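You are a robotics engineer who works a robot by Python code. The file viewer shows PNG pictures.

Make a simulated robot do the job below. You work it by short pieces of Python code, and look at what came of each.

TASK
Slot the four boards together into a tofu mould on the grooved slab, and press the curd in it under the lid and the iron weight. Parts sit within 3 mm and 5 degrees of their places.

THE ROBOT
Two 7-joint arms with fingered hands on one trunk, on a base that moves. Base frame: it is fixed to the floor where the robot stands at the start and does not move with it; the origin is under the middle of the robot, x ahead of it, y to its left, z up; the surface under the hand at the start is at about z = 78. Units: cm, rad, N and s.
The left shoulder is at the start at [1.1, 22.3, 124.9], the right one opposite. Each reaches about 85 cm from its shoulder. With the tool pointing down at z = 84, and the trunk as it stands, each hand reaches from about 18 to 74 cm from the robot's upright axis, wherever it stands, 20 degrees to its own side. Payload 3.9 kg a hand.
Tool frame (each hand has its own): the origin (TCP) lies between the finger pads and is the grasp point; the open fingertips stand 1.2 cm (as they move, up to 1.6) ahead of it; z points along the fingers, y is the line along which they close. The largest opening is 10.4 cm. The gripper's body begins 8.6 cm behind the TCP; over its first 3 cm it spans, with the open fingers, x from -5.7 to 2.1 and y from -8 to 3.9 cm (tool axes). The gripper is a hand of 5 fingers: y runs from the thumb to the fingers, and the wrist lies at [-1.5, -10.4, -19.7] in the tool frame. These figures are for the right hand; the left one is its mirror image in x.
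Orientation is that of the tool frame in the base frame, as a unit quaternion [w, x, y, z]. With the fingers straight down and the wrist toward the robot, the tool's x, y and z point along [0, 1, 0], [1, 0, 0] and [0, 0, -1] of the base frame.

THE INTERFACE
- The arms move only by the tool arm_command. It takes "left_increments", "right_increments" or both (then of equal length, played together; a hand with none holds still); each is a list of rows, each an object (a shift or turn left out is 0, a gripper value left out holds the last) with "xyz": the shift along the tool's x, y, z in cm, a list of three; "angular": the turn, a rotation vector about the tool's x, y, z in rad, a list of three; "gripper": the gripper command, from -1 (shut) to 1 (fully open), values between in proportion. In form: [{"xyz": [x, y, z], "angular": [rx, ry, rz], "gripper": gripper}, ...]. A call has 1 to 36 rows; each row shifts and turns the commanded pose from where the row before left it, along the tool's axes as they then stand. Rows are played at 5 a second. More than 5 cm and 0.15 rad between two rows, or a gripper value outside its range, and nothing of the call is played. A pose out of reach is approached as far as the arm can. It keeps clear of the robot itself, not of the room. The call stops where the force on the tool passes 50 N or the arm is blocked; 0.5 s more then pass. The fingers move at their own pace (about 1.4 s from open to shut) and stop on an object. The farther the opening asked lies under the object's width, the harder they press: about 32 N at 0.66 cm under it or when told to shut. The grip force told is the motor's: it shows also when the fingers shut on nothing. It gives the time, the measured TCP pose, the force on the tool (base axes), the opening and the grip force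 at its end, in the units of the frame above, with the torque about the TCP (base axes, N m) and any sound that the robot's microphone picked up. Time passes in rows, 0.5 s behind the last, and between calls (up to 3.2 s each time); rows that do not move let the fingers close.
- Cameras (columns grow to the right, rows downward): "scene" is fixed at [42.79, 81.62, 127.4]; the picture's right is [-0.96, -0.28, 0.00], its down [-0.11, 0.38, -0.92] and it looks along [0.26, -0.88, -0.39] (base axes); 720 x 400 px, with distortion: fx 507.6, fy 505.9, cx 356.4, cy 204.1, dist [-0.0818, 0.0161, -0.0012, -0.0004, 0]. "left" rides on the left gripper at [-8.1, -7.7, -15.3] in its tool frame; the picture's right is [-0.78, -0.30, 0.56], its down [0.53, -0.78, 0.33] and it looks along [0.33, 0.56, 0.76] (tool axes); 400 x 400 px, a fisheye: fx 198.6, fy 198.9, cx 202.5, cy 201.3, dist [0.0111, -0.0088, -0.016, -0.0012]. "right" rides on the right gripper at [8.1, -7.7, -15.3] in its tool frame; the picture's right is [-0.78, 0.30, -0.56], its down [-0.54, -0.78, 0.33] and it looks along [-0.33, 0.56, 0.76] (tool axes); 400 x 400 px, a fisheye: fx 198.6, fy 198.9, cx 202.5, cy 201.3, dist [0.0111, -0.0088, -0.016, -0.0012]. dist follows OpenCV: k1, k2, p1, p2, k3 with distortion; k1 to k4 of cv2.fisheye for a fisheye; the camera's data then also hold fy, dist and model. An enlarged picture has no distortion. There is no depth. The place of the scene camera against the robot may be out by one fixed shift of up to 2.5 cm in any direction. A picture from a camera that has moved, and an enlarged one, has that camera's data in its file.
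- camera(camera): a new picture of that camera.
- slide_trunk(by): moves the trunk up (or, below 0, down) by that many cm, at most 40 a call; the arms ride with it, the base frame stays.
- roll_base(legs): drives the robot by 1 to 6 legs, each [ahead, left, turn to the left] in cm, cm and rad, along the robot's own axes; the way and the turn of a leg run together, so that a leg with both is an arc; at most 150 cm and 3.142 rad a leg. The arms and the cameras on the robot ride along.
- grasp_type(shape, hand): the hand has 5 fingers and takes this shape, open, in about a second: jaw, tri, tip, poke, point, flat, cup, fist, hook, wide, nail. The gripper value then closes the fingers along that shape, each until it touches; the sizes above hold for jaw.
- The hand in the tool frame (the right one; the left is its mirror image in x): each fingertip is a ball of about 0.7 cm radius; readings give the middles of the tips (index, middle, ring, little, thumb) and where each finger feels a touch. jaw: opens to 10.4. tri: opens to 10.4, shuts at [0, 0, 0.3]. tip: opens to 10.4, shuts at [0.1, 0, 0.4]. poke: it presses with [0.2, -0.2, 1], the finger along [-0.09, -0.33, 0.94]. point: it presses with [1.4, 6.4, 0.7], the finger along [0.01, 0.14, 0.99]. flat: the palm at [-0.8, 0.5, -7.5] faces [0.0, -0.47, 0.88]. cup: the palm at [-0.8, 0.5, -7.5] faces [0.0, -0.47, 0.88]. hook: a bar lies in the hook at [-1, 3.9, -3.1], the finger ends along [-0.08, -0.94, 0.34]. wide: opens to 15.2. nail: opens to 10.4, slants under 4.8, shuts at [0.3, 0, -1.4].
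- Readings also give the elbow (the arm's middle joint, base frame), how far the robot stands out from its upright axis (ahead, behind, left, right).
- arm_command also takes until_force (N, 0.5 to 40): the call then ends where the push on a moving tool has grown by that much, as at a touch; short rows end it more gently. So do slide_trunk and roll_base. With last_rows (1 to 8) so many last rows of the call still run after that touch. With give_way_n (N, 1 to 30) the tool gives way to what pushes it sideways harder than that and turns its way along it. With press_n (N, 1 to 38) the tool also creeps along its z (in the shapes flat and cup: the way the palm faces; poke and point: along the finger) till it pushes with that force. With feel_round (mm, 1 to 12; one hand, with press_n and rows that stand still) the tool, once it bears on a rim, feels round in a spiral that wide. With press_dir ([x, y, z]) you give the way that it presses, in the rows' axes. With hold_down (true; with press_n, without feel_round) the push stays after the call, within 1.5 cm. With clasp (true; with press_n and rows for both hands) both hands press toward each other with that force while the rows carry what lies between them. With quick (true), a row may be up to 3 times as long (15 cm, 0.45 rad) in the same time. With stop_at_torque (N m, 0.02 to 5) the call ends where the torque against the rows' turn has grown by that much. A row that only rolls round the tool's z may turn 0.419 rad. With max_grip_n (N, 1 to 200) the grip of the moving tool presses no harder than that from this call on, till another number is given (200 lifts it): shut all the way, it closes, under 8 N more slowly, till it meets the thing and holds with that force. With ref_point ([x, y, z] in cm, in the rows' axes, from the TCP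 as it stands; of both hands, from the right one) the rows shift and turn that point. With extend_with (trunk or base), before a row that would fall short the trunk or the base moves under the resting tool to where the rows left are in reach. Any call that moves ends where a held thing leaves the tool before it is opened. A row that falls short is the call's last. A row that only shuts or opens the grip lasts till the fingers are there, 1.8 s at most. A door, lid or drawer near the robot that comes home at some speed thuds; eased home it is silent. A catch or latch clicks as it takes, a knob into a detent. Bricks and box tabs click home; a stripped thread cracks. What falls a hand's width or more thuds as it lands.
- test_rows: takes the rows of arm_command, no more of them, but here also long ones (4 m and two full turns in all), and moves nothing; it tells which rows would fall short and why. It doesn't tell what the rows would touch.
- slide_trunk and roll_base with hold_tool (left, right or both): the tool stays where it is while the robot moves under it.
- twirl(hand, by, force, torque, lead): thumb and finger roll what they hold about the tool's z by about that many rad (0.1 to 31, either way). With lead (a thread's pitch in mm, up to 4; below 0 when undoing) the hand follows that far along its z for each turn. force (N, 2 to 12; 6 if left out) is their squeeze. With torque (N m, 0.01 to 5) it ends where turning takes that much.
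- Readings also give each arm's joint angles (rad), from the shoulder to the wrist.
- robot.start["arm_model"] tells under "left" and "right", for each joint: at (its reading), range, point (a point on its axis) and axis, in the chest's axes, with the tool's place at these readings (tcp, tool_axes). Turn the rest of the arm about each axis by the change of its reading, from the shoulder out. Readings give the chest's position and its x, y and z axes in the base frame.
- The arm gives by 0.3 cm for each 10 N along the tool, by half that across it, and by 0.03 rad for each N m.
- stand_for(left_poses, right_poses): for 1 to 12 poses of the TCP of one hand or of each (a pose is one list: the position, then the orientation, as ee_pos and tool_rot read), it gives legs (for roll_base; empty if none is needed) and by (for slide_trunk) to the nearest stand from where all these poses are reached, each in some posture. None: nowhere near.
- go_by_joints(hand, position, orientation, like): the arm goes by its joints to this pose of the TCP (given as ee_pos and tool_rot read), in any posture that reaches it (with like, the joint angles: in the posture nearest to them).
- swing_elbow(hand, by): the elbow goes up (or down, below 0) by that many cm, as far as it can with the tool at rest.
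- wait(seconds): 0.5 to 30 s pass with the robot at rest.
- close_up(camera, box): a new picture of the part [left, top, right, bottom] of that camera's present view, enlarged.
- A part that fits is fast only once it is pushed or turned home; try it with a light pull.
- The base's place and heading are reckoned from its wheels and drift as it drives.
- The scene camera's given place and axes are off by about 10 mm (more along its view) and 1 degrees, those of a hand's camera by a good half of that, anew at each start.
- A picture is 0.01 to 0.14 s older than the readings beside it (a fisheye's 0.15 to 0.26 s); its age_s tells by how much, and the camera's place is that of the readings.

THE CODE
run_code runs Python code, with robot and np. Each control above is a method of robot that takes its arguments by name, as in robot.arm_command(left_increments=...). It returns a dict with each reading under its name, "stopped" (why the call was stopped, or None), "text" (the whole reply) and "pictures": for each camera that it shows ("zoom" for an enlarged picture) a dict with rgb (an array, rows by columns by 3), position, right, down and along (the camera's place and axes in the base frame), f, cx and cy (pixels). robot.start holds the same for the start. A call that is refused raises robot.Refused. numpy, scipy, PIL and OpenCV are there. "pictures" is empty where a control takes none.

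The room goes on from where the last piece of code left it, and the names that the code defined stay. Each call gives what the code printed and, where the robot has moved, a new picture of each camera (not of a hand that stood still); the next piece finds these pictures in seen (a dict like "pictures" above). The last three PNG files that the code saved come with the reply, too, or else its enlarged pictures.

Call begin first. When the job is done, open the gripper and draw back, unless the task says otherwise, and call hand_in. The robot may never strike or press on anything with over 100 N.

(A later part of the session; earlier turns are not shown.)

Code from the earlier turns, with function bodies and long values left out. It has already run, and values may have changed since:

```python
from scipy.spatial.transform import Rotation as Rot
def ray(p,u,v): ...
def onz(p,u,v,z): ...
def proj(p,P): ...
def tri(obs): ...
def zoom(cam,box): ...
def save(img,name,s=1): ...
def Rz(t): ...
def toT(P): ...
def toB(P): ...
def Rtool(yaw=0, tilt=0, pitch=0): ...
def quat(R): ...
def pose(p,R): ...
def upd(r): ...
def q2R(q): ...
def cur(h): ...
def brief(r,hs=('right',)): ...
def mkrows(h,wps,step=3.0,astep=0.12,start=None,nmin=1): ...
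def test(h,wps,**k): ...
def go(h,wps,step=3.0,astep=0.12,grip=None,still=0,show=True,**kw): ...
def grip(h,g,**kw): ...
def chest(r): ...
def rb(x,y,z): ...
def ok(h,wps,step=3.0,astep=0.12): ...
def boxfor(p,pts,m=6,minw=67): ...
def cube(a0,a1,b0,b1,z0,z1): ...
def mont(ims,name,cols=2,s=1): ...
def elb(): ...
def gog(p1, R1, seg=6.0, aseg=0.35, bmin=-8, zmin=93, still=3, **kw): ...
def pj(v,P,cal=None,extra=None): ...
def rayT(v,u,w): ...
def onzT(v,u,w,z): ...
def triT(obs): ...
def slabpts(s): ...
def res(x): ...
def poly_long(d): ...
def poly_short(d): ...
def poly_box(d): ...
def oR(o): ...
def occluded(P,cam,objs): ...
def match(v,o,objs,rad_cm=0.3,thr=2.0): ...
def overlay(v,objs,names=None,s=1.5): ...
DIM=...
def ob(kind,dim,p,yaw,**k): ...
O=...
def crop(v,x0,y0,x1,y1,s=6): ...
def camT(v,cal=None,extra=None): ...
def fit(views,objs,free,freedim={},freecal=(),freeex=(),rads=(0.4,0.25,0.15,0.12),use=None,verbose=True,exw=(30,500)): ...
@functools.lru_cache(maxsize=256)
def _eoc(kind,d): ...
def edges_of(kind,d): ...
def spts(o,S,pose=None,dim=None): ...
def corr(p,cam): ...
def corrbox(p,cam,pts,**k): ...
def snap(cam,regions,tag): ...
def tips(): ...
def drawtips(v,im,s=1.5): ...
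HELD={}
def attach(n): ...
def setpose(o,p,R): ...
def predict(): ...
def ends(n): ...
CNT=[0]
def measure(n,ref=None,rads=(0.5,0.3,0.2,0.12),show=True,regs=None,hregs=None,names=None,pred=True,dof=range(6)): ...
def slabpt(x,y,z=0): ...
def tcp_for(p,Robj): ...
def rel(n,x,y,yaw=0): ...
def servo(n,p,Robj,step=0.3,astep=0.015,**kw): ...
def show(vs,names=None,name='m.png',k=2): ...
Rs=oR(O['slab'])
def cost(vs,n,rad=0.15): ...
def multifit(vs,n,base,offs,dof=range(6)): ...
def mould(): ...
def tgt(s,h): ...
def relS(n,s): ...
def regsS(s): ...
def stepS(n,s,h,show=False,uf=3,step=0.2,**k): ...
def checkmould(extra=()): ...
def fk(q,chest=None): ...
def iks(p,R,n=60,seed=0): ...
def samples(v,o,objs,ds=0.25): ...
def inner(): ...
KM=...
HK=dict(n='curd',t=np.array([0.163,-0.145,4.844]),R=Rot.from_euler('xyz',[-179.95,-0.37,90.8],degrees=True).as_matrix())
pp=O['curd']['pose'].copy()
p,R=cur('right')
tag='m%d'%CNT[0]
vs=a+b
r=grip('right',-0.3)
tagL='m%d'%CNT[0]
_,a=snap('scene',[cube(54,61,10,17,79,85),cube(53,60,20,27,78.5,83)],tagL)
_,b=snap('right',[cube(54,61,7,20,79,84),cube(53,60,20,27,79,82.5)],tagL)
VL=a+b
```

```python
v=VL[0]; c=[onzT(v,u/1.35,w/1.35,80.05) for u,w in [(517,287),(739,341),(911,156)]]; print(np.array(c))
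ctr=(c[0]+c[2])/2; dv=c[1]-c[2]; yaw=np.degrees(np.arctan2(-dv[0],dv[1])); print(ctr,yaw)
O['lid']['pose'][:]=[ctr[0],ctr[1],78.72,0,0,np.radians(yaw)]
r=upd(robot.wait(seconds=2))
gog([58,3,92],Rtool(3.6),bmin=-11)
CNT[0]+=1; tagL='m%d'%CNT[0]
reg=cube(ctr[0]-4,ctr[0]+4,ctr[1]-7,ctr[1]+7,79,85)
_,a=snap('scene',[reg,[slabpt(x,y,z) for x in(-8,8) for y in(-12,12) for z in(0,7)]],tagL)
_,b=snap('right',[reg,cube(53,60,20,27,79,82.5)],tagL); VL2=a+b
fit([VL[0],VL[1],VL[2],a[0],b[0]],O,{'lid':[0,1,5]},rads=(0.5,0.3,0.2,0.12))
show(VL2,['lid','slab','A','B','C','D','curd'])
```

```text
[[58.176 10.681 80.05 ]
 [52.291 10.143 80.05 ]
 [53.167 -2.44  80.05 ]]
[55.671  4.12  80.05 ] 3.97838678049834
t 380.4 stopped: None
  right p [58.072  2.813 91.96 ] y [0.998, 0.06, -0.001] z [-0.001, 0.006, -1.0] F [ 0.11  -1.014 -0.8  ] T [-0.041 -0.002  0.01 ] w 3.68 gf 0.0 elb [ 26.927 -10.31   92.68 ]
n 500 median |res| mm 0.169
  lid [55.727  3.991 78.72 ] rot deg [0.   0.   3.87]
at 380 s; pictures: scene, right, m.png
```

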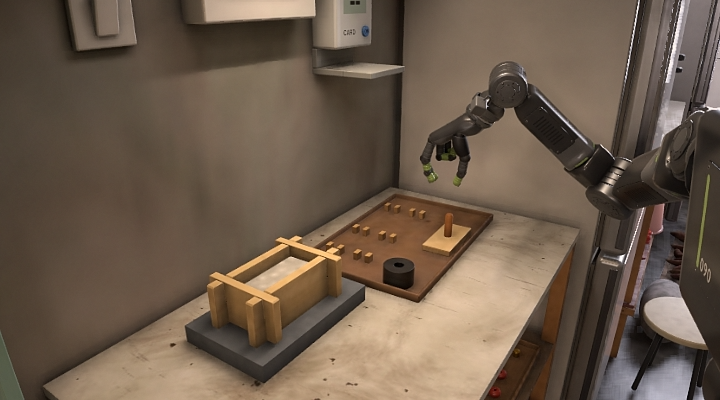

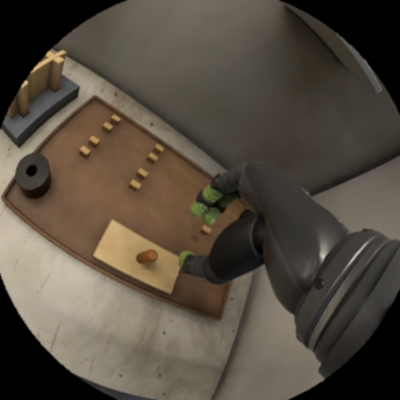

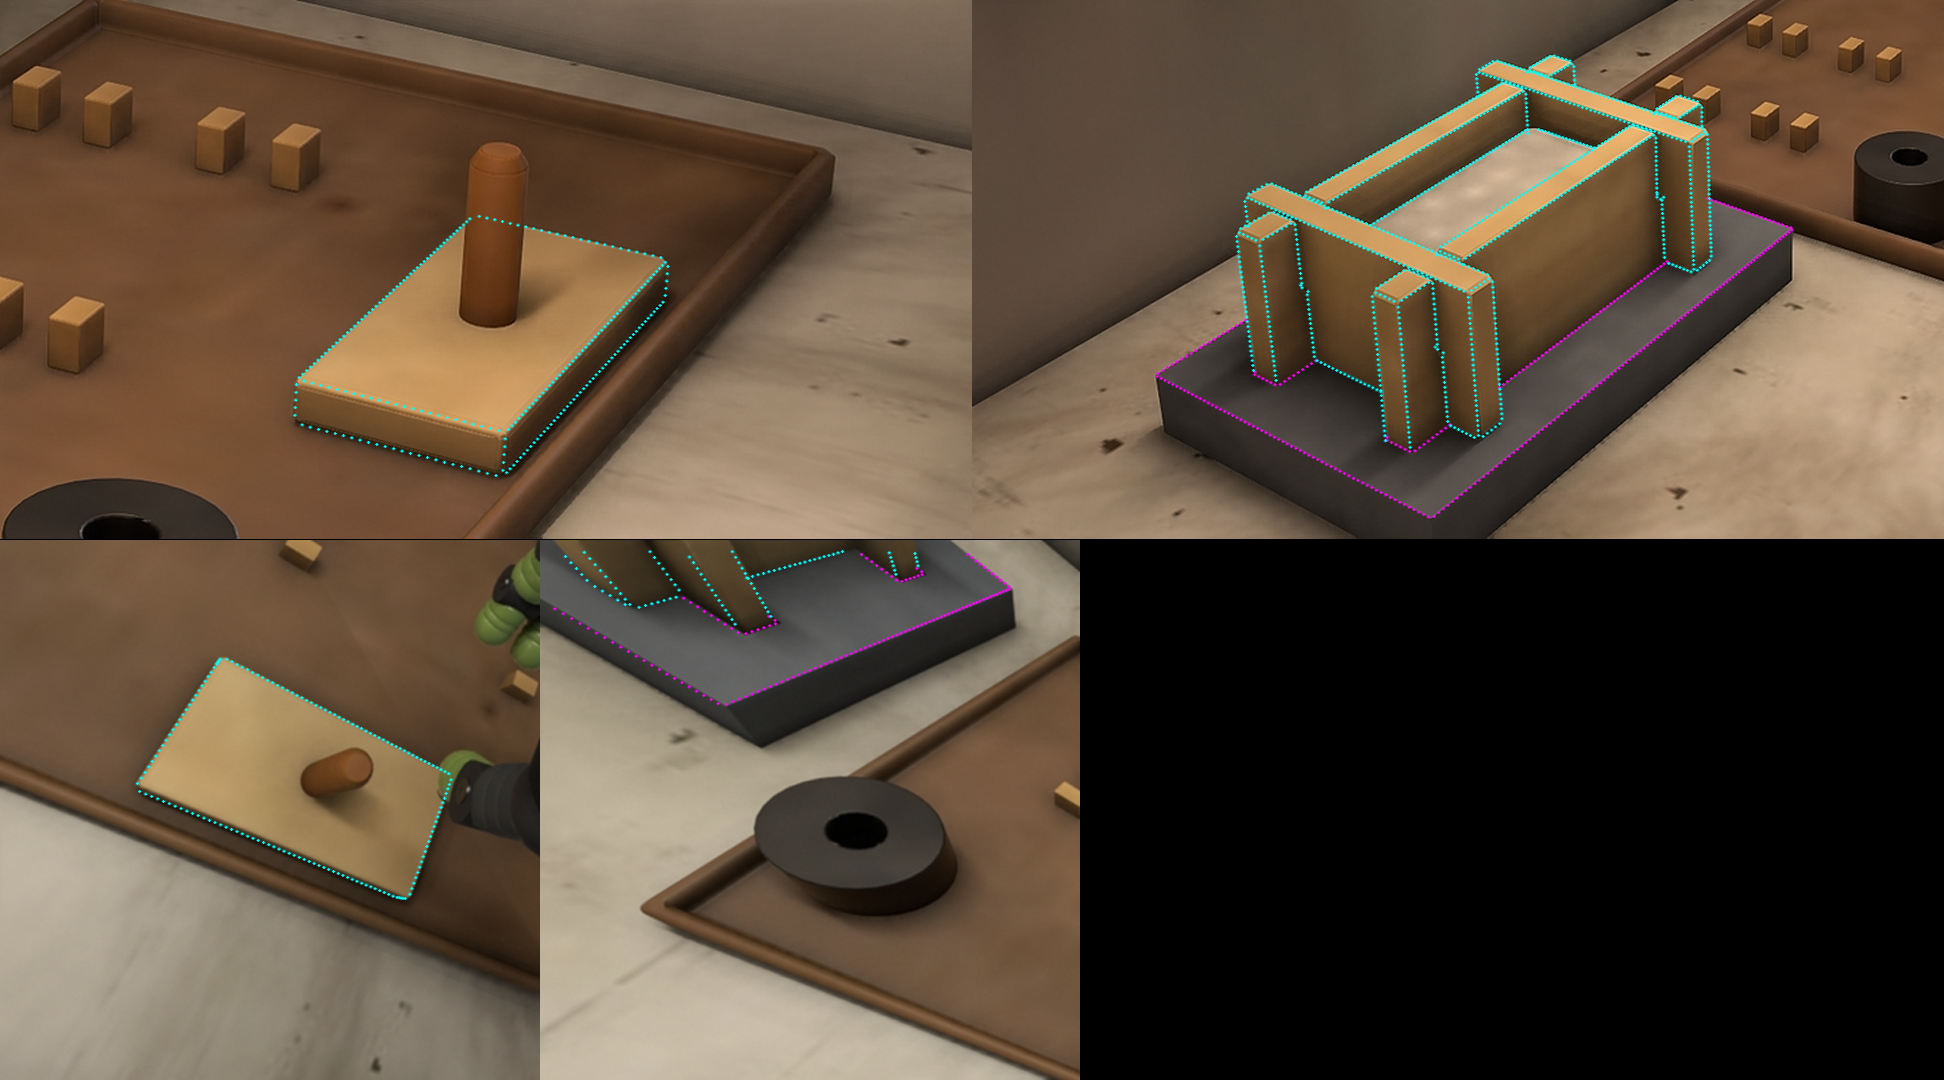

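```python
X,e=triT([(VL2[0],500/1.35,151/1.35),(VL2[2],357/1.35,226/1.35)]); print('peg top',X,e)
pL=O['lid']['pose'][:3].copy(); yL=np.degrees(O['lid']['pose'][5]); PEGH=X[2]-pL[2]; print(PEGH)
r=go('right',[([pL[0],pL[1],87.5],Rtool(yL))],step=1.0,still=2)
assert elb()[1]>-13 and elb()[2]>87
r=go('right',[([pL[0],pL[1],X[2]-1.3],Rtool(yL))],step=0.5,still=2,until_force=3)
CNT[0]+=1; tag='m%d'%CNT[0]
reg=cube(pL[0]-4,pL[0]+4,pL[1]-5,pL[1]+6,79,86)
p,o=snap('scene',[reg],tag); p2,o2=snap('right',[reg],tag)
fit(o2,O,{},freeex=[tag],use=['lid'],rads=(0.3,0.2,0.12),exw=(15,300))
mont([np.hstack([drawtips(v,overlay(v,O,['lid']))[:598] for v in o+o2])],'m.png',1)
```

```text
peg top [55.781  3.966 85.083] [0.021 0.021]
6.363344878329798
t 382.0 stopped: None
  right p [55.375  4.049 87.45 ] y [0.998, 0.067, 0.003] z [0.003, -0.002, -1.0] F [ 0.788 -0.171  0.8  ] T [-0.01  -0.035  0.   ] w 3.68 gf 0.0 elb [23.696 -9.442 89.22 ]
t 384.2 stopped: None
  right p [55.703  3.974 83.76 ] y [0.998, 0.067, 0.003] z [0.003, -0.002, -1.0] F [-0.888 -0.175  0.2  ] T [ 0.012 -0.038 -0.02 ] w 3.68 gf 0.0 elb [21.708 -8.59  87.57 ]
n 98 median |res| mm 0.098
  m69 [ 0.106  0.062 -0.346] [-0.06  0.13  0.04]
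at 384 s; pictures: scene, right, m.png
```

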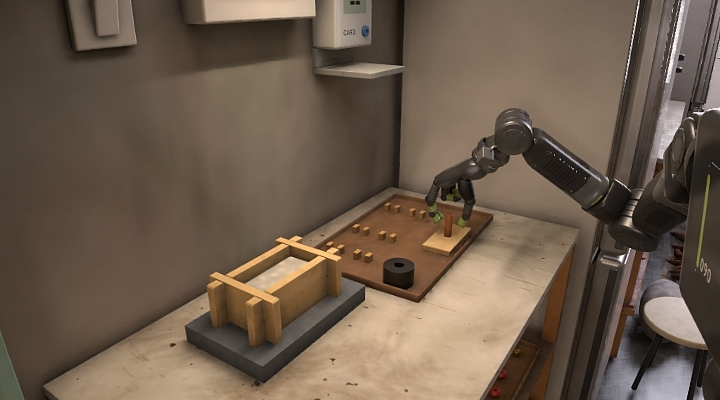

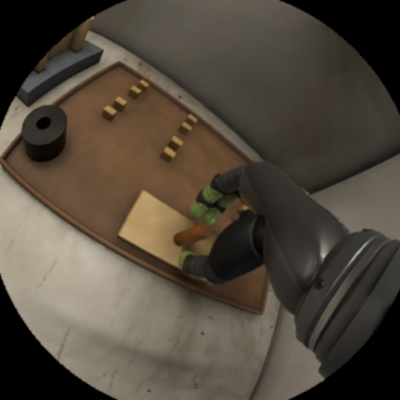

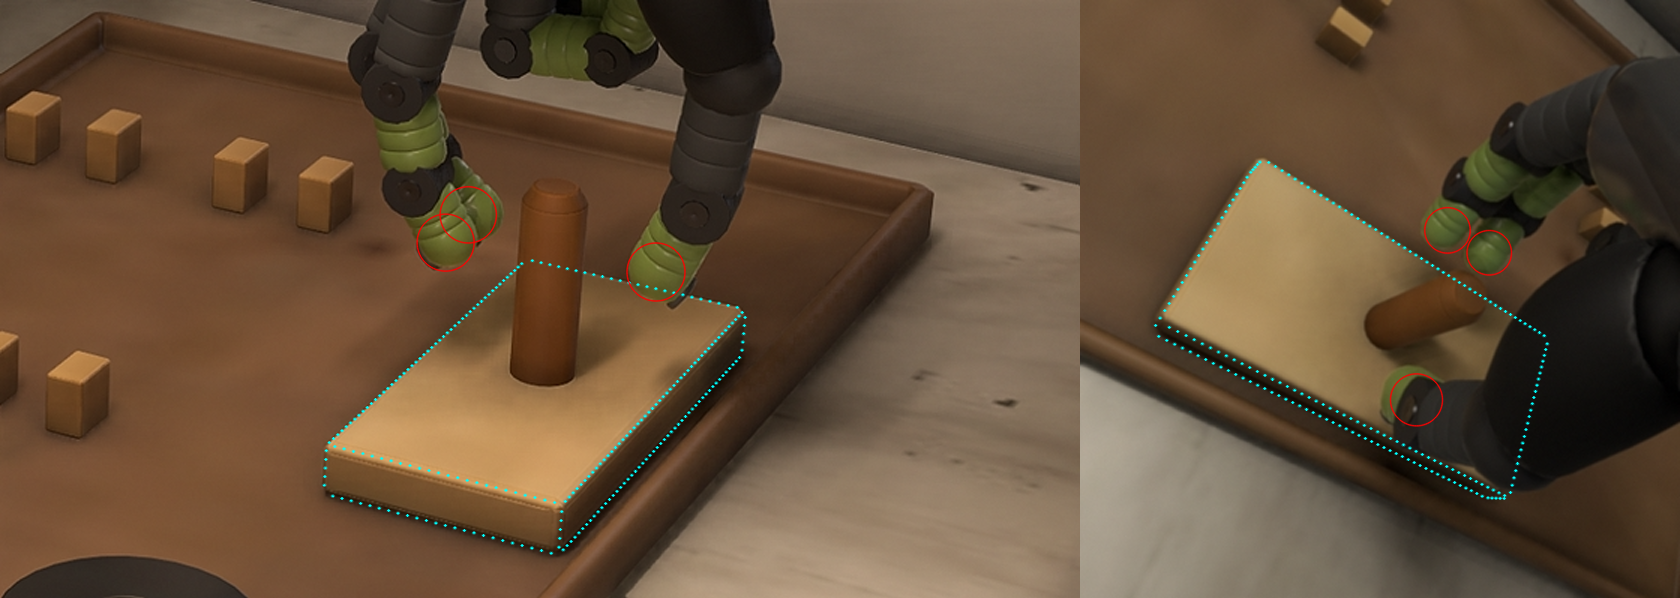

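```python
r=grip('right',-0.6); r=grip('right',-1,max_grip_n=7)
r=upd(robot.wait(seconds=1.0)); brief(r); print(r['right_fingertips'])
attach('lid'); print(HELD['t']); p,R=cur('right')
r=go('right',[(p+[0,0,1.5],R)],step=0.25,still=5); print(r.get('right_mean force'),r['right_fingertips'])
reg=cube(pL[0]-4,pL[0]+4,pL[1]-6,pL[1]+7,79,86)
vs=measure('lid',regs=[reg],hregs=[reg])
```

```text
t 385.8 stopped: None
  right p [55.7    3.984 83.77 ] y [0.998, 0.067, 0.003] z [0.003, -0.002, -1.0] F [-0.929 -0.712  0.4  ] T [ 0.016 -0.016 -0.01 ] w 1.89 gf 0.1 elb [21.708 -8.59  87.57 ]
t 387.4 stopped: None
  right p [55.703  3.974 83.75 ] y [0.998, 0.067, 0.003] z [0.003, -0.002, -1.0] F [-0.507 -0.055  0.9  ] T [-0.013 -0.025 -0.01 ] w 0.8 gf 7.0 elb [21.708 -8.59  87.57 ]
   right_touch [[0.6, 0.94, 0.35], [-0.55, 0.81, 0.39], None, None, [0.11, -0.47, 0.3]]
t 388.4 stopped: None
  right p [55.7    3.984 83.76 ] y [0.998, 0.067, 0.003] z [0.003, -0.002, -1.0] F [-0.351 -0.216  0.2  ] T [ 0.    0.   -0.03] w 0.8 gf 7.3 elb [21.708 -8.59  87.57 ]
   right_touch [[0.61, 0.95, 0.41], [-0.46, 0.76, 0.39], None, None, [0.12, -0.54, 0.3]]
[[0.87, 1.27, 0.28], [-0.93, 1.12, 0.41], [-2.47, -0.38, -6.63], [-3.7, -0.46, -6.98], [0.09, -1.09, 0.36]]
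[0.018 0.011 5.04 ]
t 390.7 stopped: None
  right p [55.687  3.959 85.25 ] y [0.998, 0.069, -0.001] z [-0.001, 0.006, -1.0] F [ 0.693 -0.201  0.1  ] T [ 0.016 -0.016  0.   ] w 0.75 gf 6.7 elb [22.819 -9.12  88.09 ]
   right_touch [[0.59, 0.89, 0.46], [-0.48, 0.75, 0.41], None, None, [0.06, -0.51, 0.26]]
[-0.25, 0.11, -0.69] [[0.87, 1.27, 0.28], [-0.93, 1.12, 0.41], [-2.47, -0.38, -6.63], [-3.7, -0.46, -6.98], [0.03, -1.18, 0.35]]
n 250 median |res| mm 0.081
  lid [55.846  4.06  80.144] rot deg [ 0.41 -0.8   4.14]
  per view [('s', 128, 0.16), ('r', 116, 0.05)]
  in hand [0.062 0.169 5.107] [-179.92    0.83   89.8 ]
at 391 s; pictures: scene, right, m70.png
```

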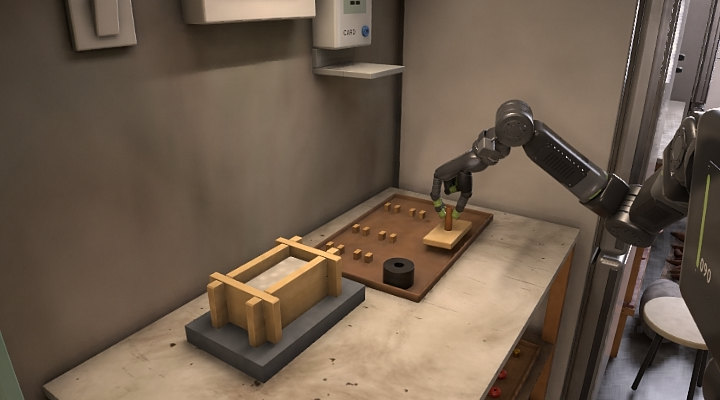

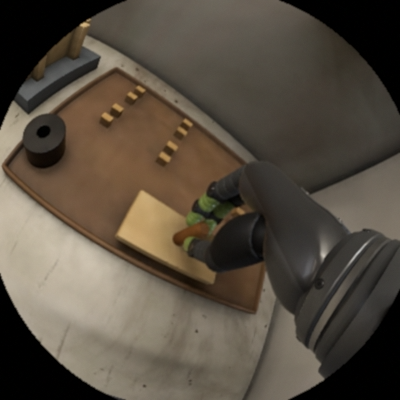

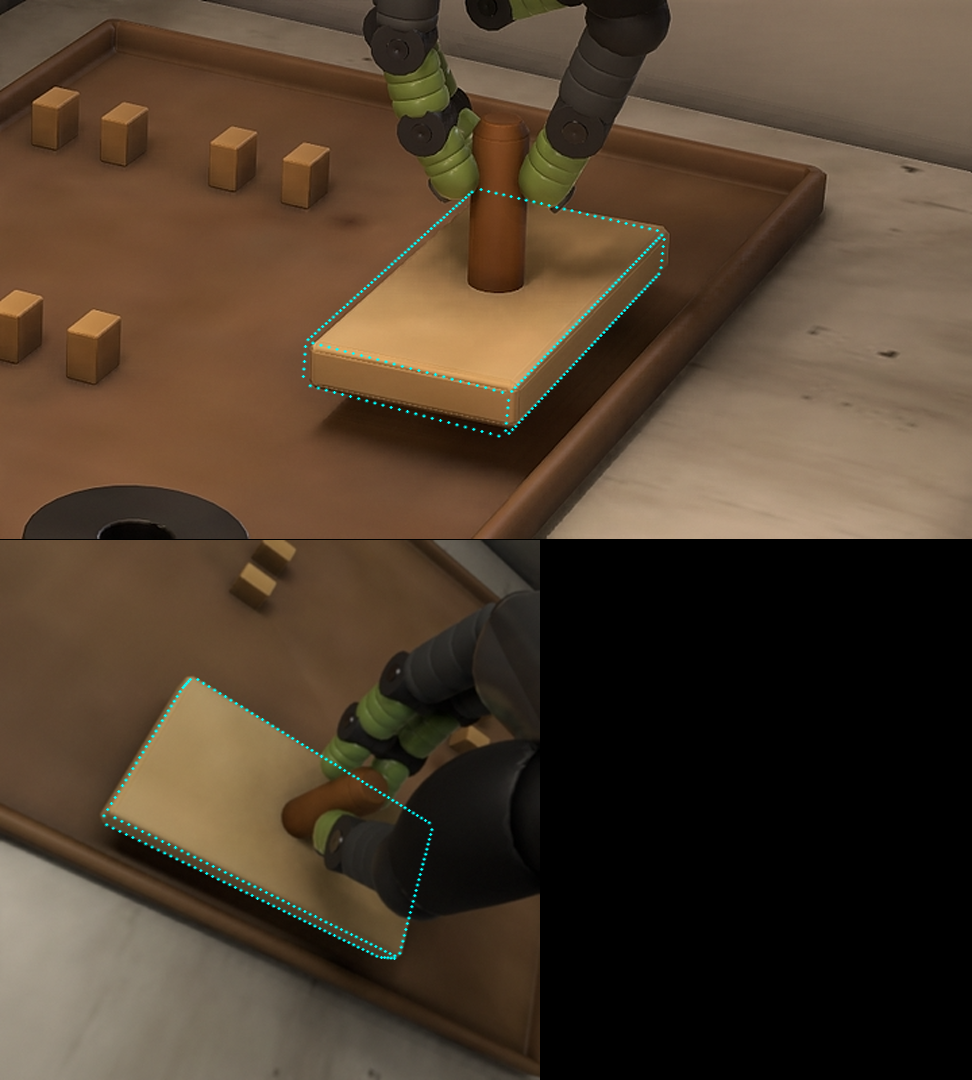

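```python
p,R=cur('right')
pt,Rt=tcp_for(slabpt(0.03,0.07,8.0),Rs); print(pt)
gog([57,8,90],R,step=1.0,bmin=-11,zmin=88) and gog([61,22,94.5],R,step=1.2,bmin=-11,zmin=91) and gog(pt+[0,-3,0.4],Rt,step=1.2) and gog(pt,Rt,step=0.8)
r=upd(robot.wait(seconds=1.0))
LM=dict(regs=[[slabpt(x,y,z) for x in(-5,5) for y in(-8,8) for z in(5,11)]],hregs=[[slabpt(x,y,z) for x in(-5,5) for y in(2,9) for z in(5,10)],[slabpt(x,y,z) for x in(-7,3) for y in(-10,2) for z in(2,9)]])
HL=dict(HELD)
vs=measure('lid',ref=['slab','A','B','C','D'],show=False,**LM); rel('lid',0,0)
fit(vs,O,{'lid':range(6)},{'lid':range(3)},rads=(0.2,0.15,0.1)); attach('lid'); rel('lid',0,0); print(HELD['t'])
show(vs,['lid'],k=1)
```

```text
[65.59  44.181 94.202]
t 393.3 stopped: None
  right p [56.863  7.779 90.13 ] y [0.998, 0.069, -0.001] z [-0.001, 0.006, -1.0] F [0.035 0.221 0.1  ] T [0.   0.   0.01] w 0.75 gf 7.2 elb [27.609 -8.617 91.11 ]
   right_touch [[0.58, 0.9, 0.41], [-0.48, 0.82, 0.41], None, None, [0.13, -0.52, 0.35]]
t 398.1 stopped: None
  right p [61.208 22.098 94.34 ] y [0.998, 0.069, 0.0] z [0.0, 0.0, -1.0] F [-0.873  0.773 -1.5  ] T [ 0.019  0.006 -0.02 ] w 0.71 gf 6.1 elb [38.621 -0.877 94.87 ]
   right_touch [[0.55, 0.81, 0.37], [-0.49, 0.74, 0.48], None, None, [0.07, -0.56, 0.34]]
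t 404.7 stopped: None
  right p [65.695 41.223 94.42 ] y [1.0, 0.024, -0.012] z [-0.012, -0.003, -1.0] F [0.507 0.055 0.5  ] T [-0.01  -0.003 -0.05 ] w 0.71 gf 7.0 elb [43.962 15.937 98.61 ]
   right_touch [[0.61, 0.82, 0.4], [-0.35, 0.69, 0.4], None, None, [0.06, -0.62, 0.28]]
t 406.2 stopped: None
  right p [65.69  44.262 94.59 ] y [1.0, 0.014, -0.021] z [-0.021, 0.005, -1.0] F [-0.261 -0.502 -0.8  ] T [-0.013 -0.025 -0.02 ] w 0.71 gf 6.9 elb [44.547 18.806 99.33 ]
   right_touch [[0.59, 0.76, 0.34], [-0.34, 0.72, 0.37], None, None, [0.04, -0.64, 0.27]]
n 643 median |res| mm 0.108
  m71 [-0.135  0.137 -0.053] [-0.31 -0.11  0.13]
n 367 median |res| mm 0.108
  lid [65.646 44.737 89.486] rot deg [1.81 2.52 1.92]
  per view [('s', 147, 0.15), ('r', 104, 0.1), ('r', 110, 0.13)]
  in hand [0.46  0.075 5.096] [-178.53   -1.33   88.92]
  rel lid [0.002 0.571 8.393] [1.81 2.52 0.81]
n 397 median |res| mm 0.078
  lid [65.681 44.639 89.522] rot deg [2.08 1.51 2.05]
  lid [12.813  6.043  1.263]
  rel lid [0.035 0.473 8.429] [2.08 1.51 0.94]
[0.362 0.108 5.059]
at 407 s; pictures: scene, right, m.png
```

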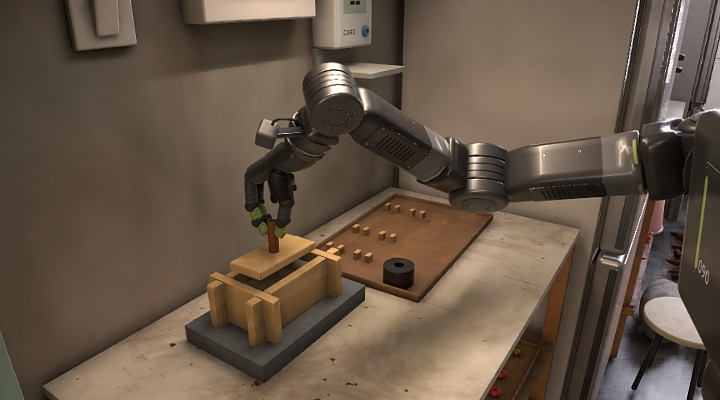

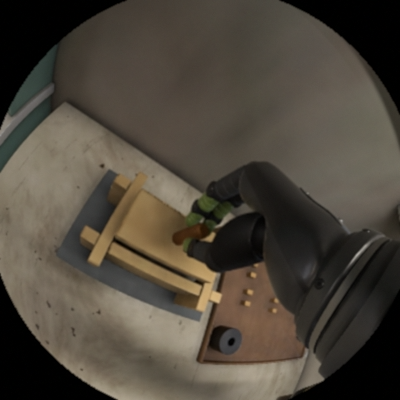

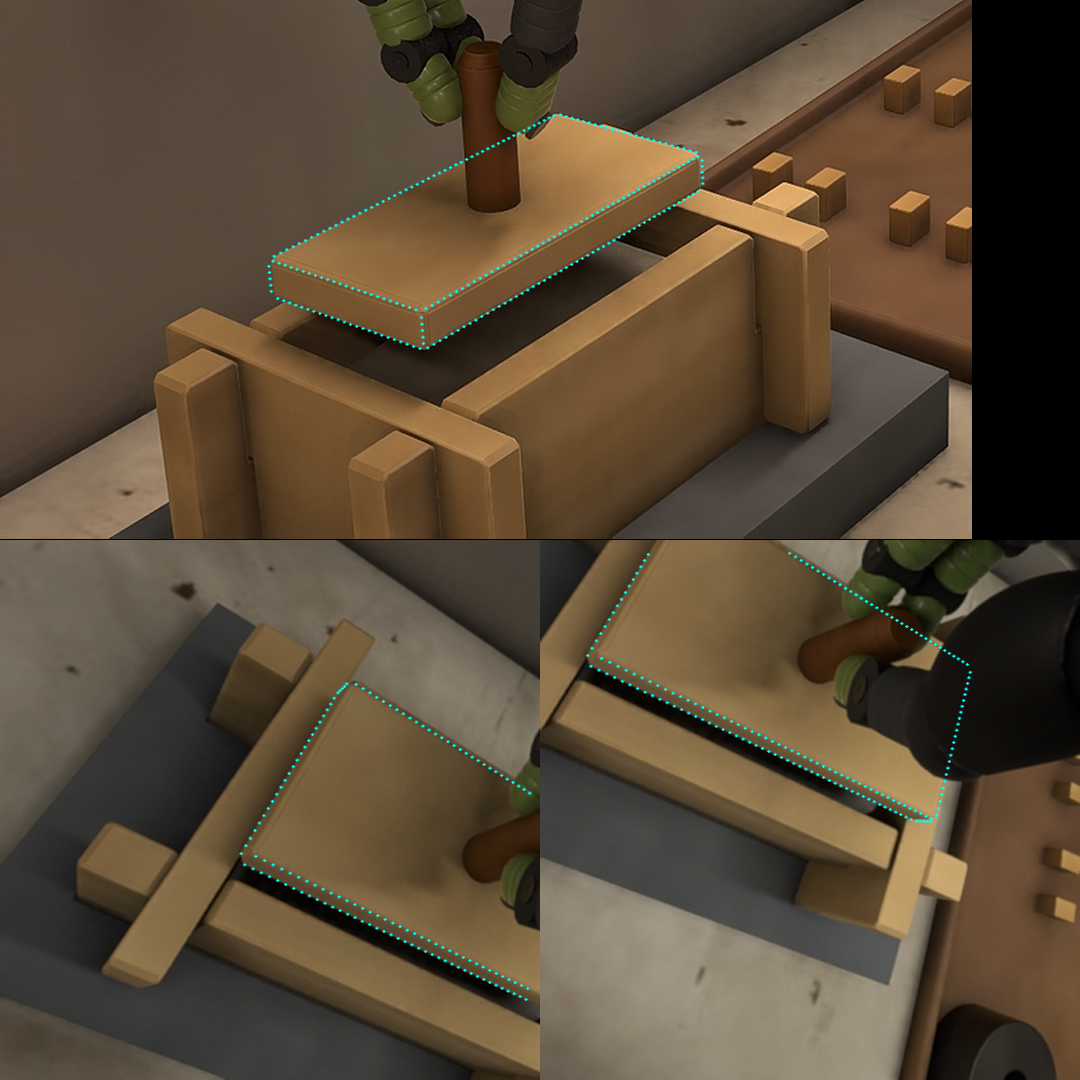

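```python
DIM['lid'][:]=[12.72,6.03,1.25]
def stepL(h,st=0.15,uf=2.5,show_=False,**k):
    r=servo('lid',slabpt(0.03,0.12,h),Rs,step=st,astep=0.01,until_force=uf)
    vs=measure('lid',ref=['slab','A','B','C','D'],show=False,rads=(0.3,0.2,0.12),**LM,**k); d,e=rel('lid',0.03,0.12)
    return r,d,e,vs
r,d,e,vs=stepL(7.7)
r,d,e,vs=stepL(7.25,0.1)
show(vs,['lid'],k=1)
```

```text
t 409.2 stopped: None
  right p [65.489 43.936 93.69 ] y [1.0, -0.01, 0.005] z [0.005, -0.034, -0.999] F [-0.687  0.517 -0.4  ] T [-0.013  0.007 -0.01 ] w 0.71 gf 6.8 elb [44.66  18.412 98.76 ]
   right_touch [[0.66, 0.76, 0.39], [-0.41, 0.64, 0.45], None, None, [0.16, -0.62, 0.31]]
n 727 median |res| mm 0.136
  m72 [-0.11   0.074  0.006] [-0.02 -0.13  0.07]
n 430 median |res| mm 0.109
  lid [65.58  44.17  88.757] rot deg [-0.1   0.08  0.56]
  per view [('s', 200, 0.12), ('r', 104, 0.15), ('r', 120, 0.19)]
  in hand [0.399 0.062 4.923] [-178.17   -0.35   88.86]
  rel lid [-0.105 -0.115  7.664] [-0.1   0.08 -0.55]
t 411.0 stopped: None
  right p [65.726 44.084 93.29 ] y [1.0, -0.003, 0.016] z [0.016, -0.029, -0.999] F [ 0.226  0.281 -0.7  ] T [ 0.003 -0.01   0.   ] w 0.64 gf 6.5 elb [44.222 18.704 98.73 ]
   right_touch [[0.56, 0.79, 0.42], [-0.51, 0.86, 0.4], None, None, [0.05, -0.64, 0.25]]
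n 709 median |res| mm 0.124
  m73 [-0.088  0.001 -0.037] [-0.36 -0.13 -0.04]
n 470 median |res| mm 0.084
  lid [65.859 44.354 88.292] rot deg [ 0.52 -0.16  1.72]
  per view [('s', 213, 0.09), ('r', 125, 0.12), ('r', 126, 0.11)]
  in hand [0.415 0.053 4.99 ] [-177.78   -0.7    88.11]
  rel lid [0.177 0.064 7.199] [ 0.52 -0.16  0.61]
at 411 s; pictures: scene, right, m.png
```

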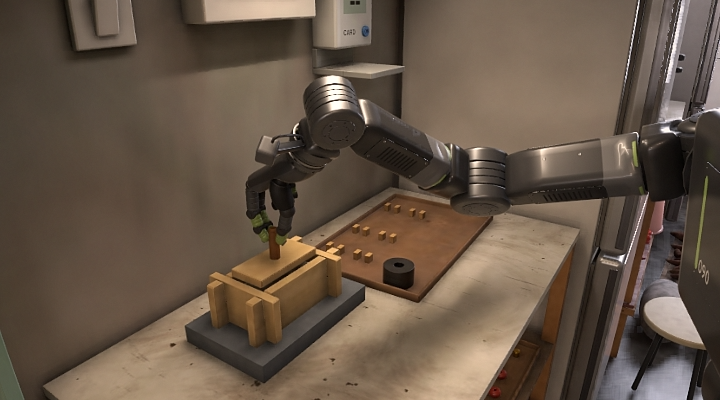

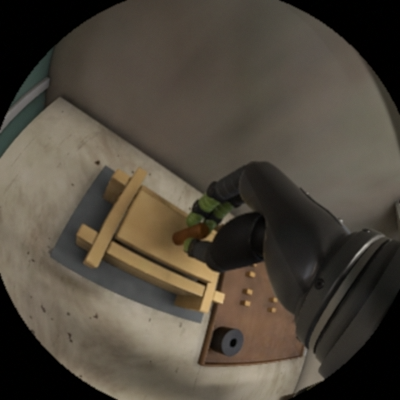

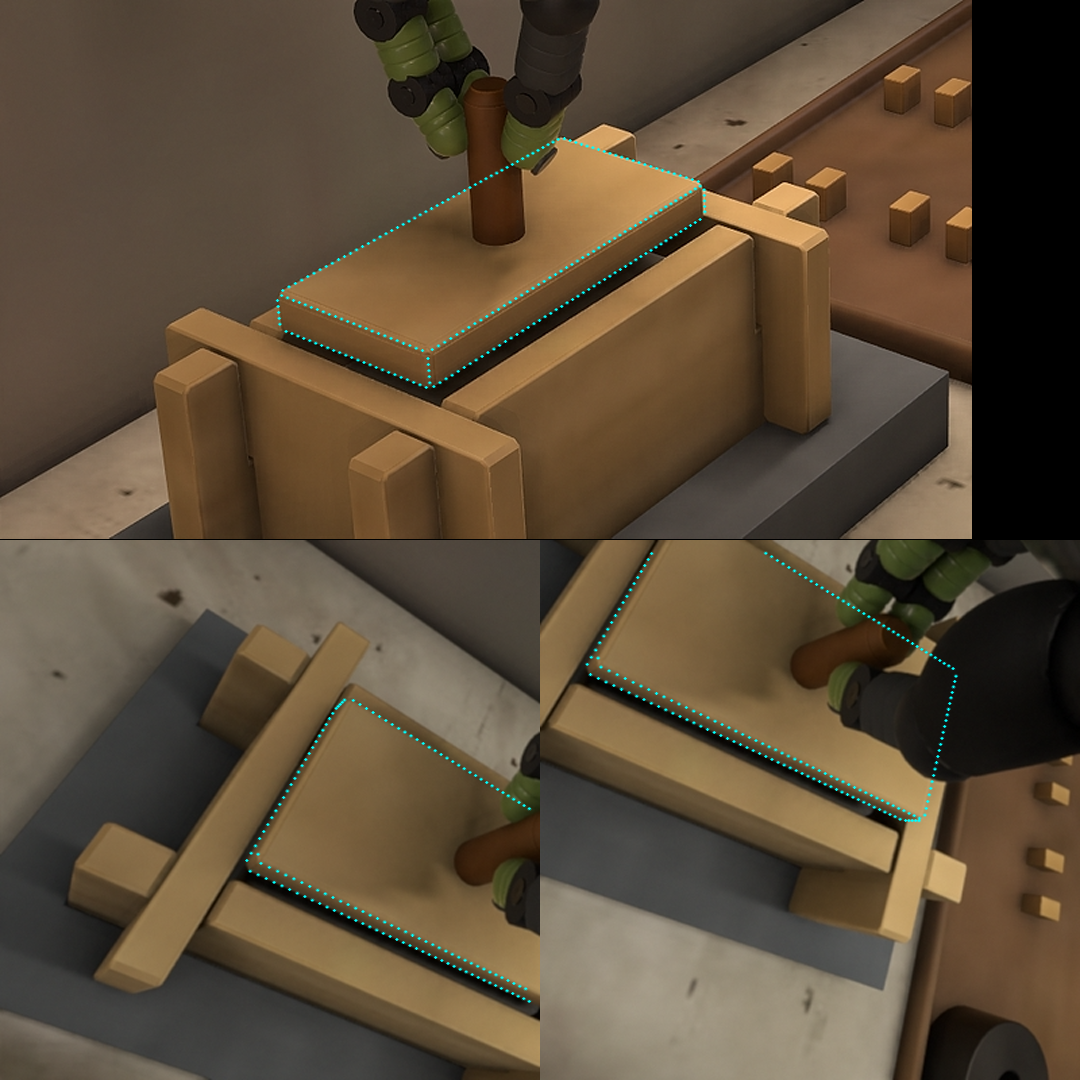

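```python
p,R=cur('right')
r=go('right',[(p+[-0.12,-0.04,0],Rot.from_euler('z',-0.5,degrees=True).as_matrix()@R)],step=0.05,still=3)
vs=measure('lid',ref=['slab','A','B','C','D'],show=False,rads=(0.3,0.2,0.12),**LM); d,e=rel('lid',0.03,0.12)
if max(abs(d[0]),abs(d[1]))<0.16:
    p,R=cur('right')
    r=go('right',[(p+[-d[0]*0.6,-d[1]*0.6,-0.9],R)],step=0.08,still=3,until_force=2.5)
    vs=measure('lid',ref=['slab','A','B','C','D'],show=False,rads=(0.3,0.2,0.12),**LM); d,e=rel('lid',0.03,0.12)
show(vs,['lid'],k=1)
```

```text
t 412.3 stopped: None
  right p [65.68  44.028 93.28 ] y [1.0, -0.003, 0.016] z [0.016, -0.029, -0.999] F [-0.406  0.291 -1.   ] T [-0.032  0.001 -0.01 ] w 0.64 gf 6.6 elb [44.078 18.197 99.07 ]
   right_touch [[0.56, 0.76, 0.38], [-0.48, 0.73, 0.4], None, None, [0.08, -0.68, 0.28]]
n 710 median |res| mm 0.141
  m74 [ 0.036  0.119 -0.091] [ 0.05 -0.2   0.08]
n 447 median |res| mm 0.079
  lid [65.781 44.232 88.297] rot deg [ 0.47 -0.12  1.63]
  per view [('s', 206, 0.11), ('r', 116, 0.09), ('r', 119, 0.09)]
  in hand [0.348 0.02  4.976] [-177.84   -0.74   88.2 ]
  rel lid [ 0.097 -0.057  7.204] [ 0.47 -0.12  0.52]
t 415.5 stopped: None
  right p [65.447 44.07  92.35 ] y [1.0, -0.003, 0.016] z [0.016, -0.029, -0.999] F [ 0.101  0.346 -1.3  ] T [ 0.01   0.003 -0.01 ] w 0.59 gf 6.6 elb [44.179 17.809 98.4  ]
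   right_touch [[0.62, 0.9, 0.36], [-0.37, 0.77, 0.4], None, None, [0.07, -0.58, 0.37]]
n 656 median |res| mm 0.179
  m75 [-0.089  0.007 -0.132] [ 0.13 -0.11  0.04]
n 363 median |res| mm 0.092
  lid [65.637 44.387 87.419] rot deg [-0.13 -1.17  1.05]
  per view [('s', 121, 0.14), ('r', 120, 0.1), ('r', 116, 0.1)]
  in hand [0.46  0.111 4.922] [-178.45    0.29   88.82]
  rel lid [-0.043  0.101  6.326] [-0.13 -1.17 -0.06]
at 416 s; pictures: scene, right, m.png
```

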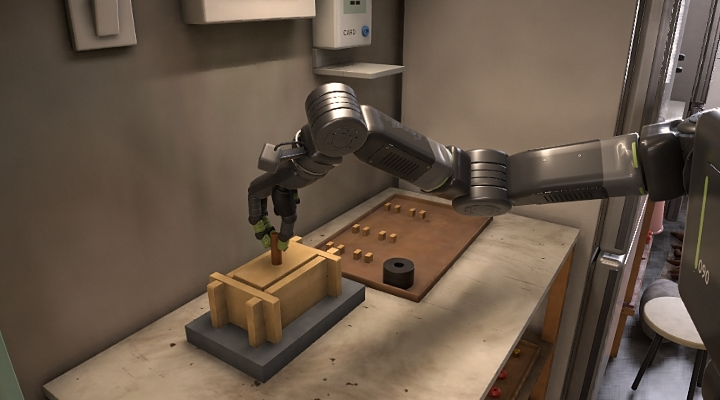

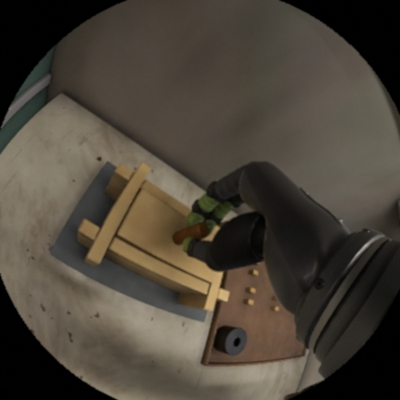

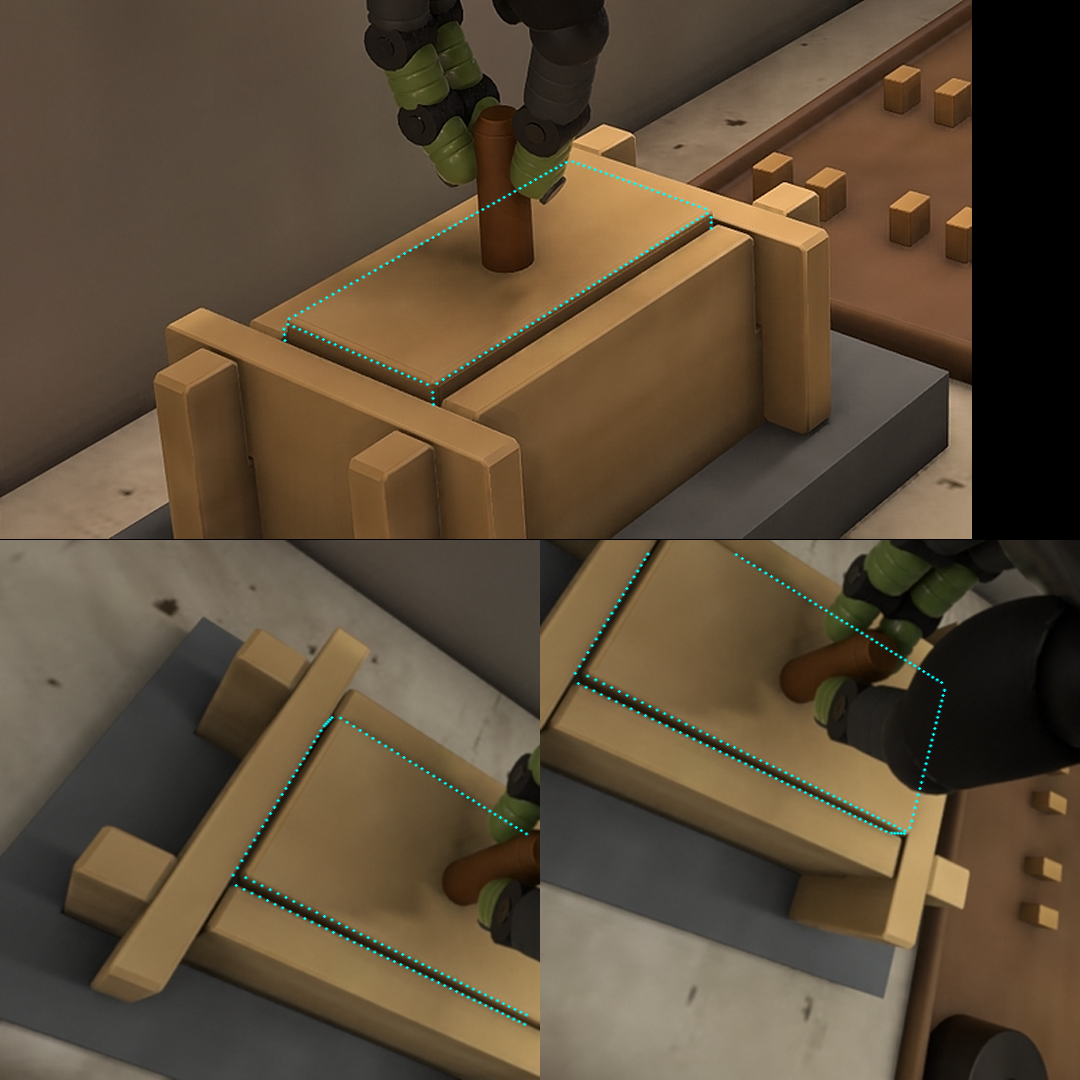

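```python
p,R=cur('right')
r=go('right',[(p+[0.06,-0.06,-1.5],R)],step=0.08,still=3,until_force=3)
print('lid bottom above slab by arm:',6.326+cur('right')[0][2]-p[2])
vs=measure('lid',ref=['slab','A','B','C','D'],show=False,rads=(0.2,0.12),**LM); d,e=rel('lid',0,0)
show(vs,['lid'],k=1)
```

```text
t 419.2 stopped: stopped in row 16 (right hand): the force on the tool changed by as much as was asked; the commanded pose now lies on the row's line, as far along as the tool got
  right p [65.278 44.006 91.45 ] y [1.0, -0.003, 0.016] z [0.016, -0.029, -0.999] F [-0.918 -0.08   0.8  ] T [-0.016  0.016  0.01 ] w 0.76 gf 7.0 elb [43.9   17.931 97.5  ]
   right_touch [[0.63, 0.75, 0.37], [-0.49, 0.83, 0.4], None, None, [0.09, -0.59, 0.31]]
lid bottom above slab by arm: 5.426000000000002
n 687 median |res| mm 0.144
  m76 [ 0.016  0.161 -0.183] [ 0.07 -0.11  0.07]
n 286 median |res| mm 0.085
  lid [65.479 44.321 86.725] rot deg [-0.12  0.27  0.94]
  per view [('s', 96, 0.1), ('r', 89, 0.1), ('r', 95, 0.11)]
  in hand [0.452 0.124 4.717] [-178.44   -1.15   88.89]
  rel lid [-0.173  0.159  5.632] [-0.12  0.27 -0.17]
at 419 s; pictures: scene, right, m.png
```

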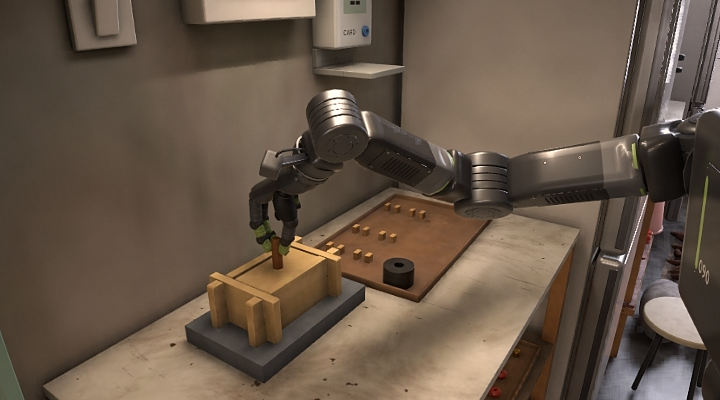

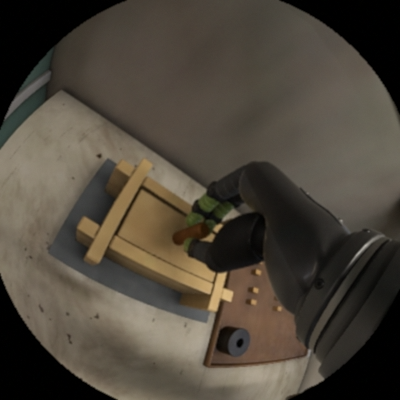

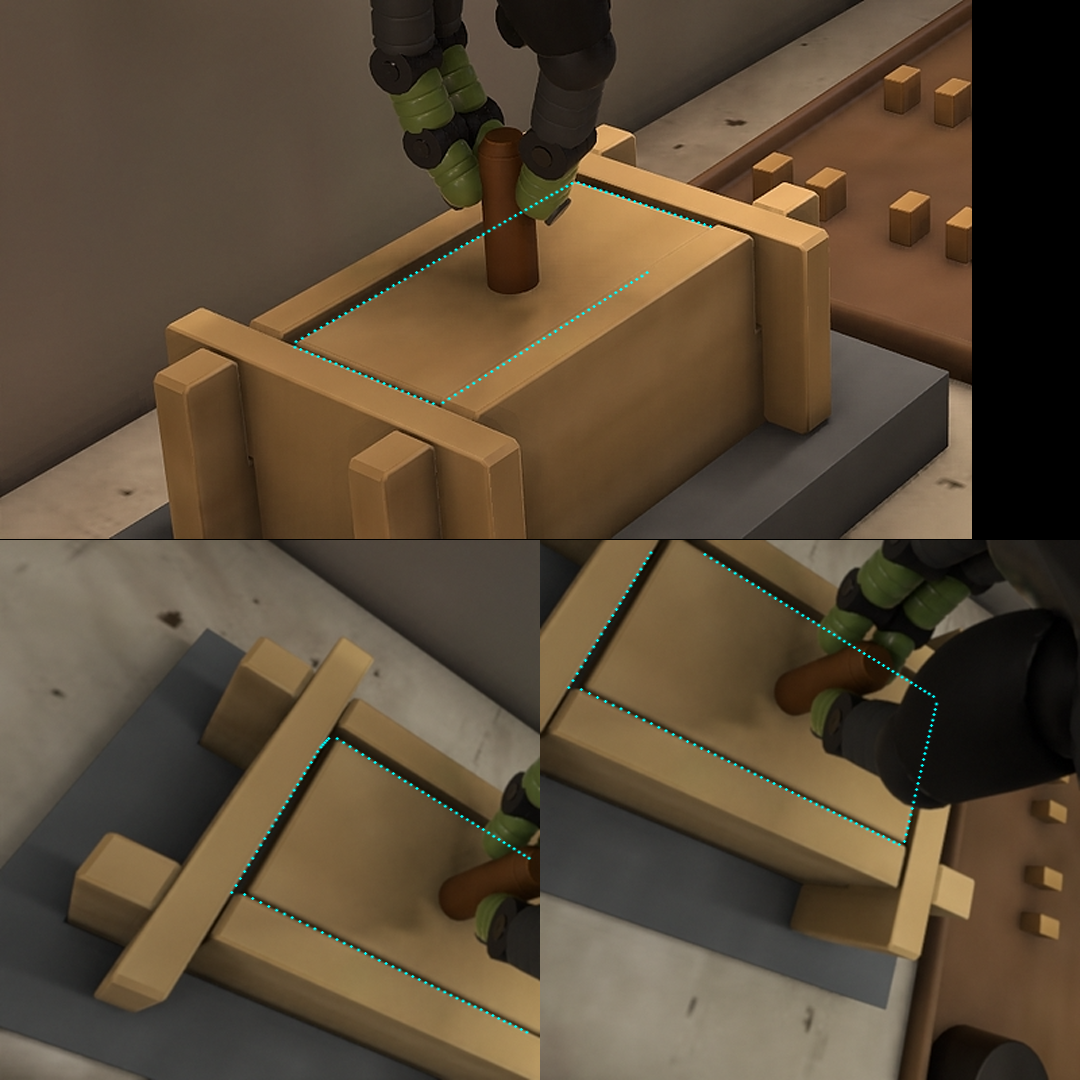

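```python
p,R=cur('right')
r=go('right',[(p+[0.03,0,0.25],R),(p+[0.22,0.02,0.25],R)],step=0.06,still=3)
p2,_=cur('right')
r=go('right',[(p2+[0,0,-0.6],R)],step=0.06,still=3,until_force=2.5)
HELD['t']=np.array([0.4,0.06,4.95]); predict(); rel('lid',0,0)
vs=measure('lid',ref=['slab','A','B','C','D'],show=False,rads=(0.12,0.1),dof=[0,1,2,5],**LM); d,e=rel('lid',0,0)
show(vs,['lid'],k=1)
```

```text
t 421.6 stopped: None
  right p [65.878 44.101 91.83 ] y [1.0, -0.008, 0.012] z [0.011, -0.028, -1.0] F [-0.537  0.04  -0.7  ] T [-0.022  0.004  0.01 ] w 0.7 gf 7.7 elb [44.094 18.38  98.17 ]
   right_touch [[0.59, 0.79, 0.41], [-0.39, 0.81, 0.38], None, None, [-0.01, -0.59, 0.29]]
t 423.7 stopped: stopped in row 8 (right hand): the force on the tool changed by as much as was asked; the commanded pose now lies on the row's line, as far along as the tool got
  right p [65.662 44.085 91.52 ] y [1.0, 0.0, 0.013] z [0.013, -0.029, -0.999] F [0.231 0.597 1.   ] T [ 0.003 -0.01   0.   ] w 0.7 gf 7.3 elb [43.975 18.059 97.88 ]
   right_touch [[0.63, 0.97, 0.44], [-0.39, 0.79, 0.42], None, None, [0.12, -0.6, 0.3]]
  rel lid [0.136 0.171 5.469] [-0.14  0.43 -0.02]
n 647 median |res| mm 0.143
  m77 [-0.016 -0.095 -0.034] [-0.12 -0.19 -0.01]
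n 274 median |res| mm 0.085
  lid [65.847 44.322 86.519] rot deg [-0.14  0.43  1.08]
  per view [('s', 68, 0.21), ('r', 98, 0.05), ('r', 104, 0.06)]
  in hand [0.384 0.119 4.994] [-178.44   -1.15   88.9 ]
  rel lid [0.195 0.152 5.426] [-0.14  0.43 -0.03]
at 424 s; pictures: scene, m.png
```

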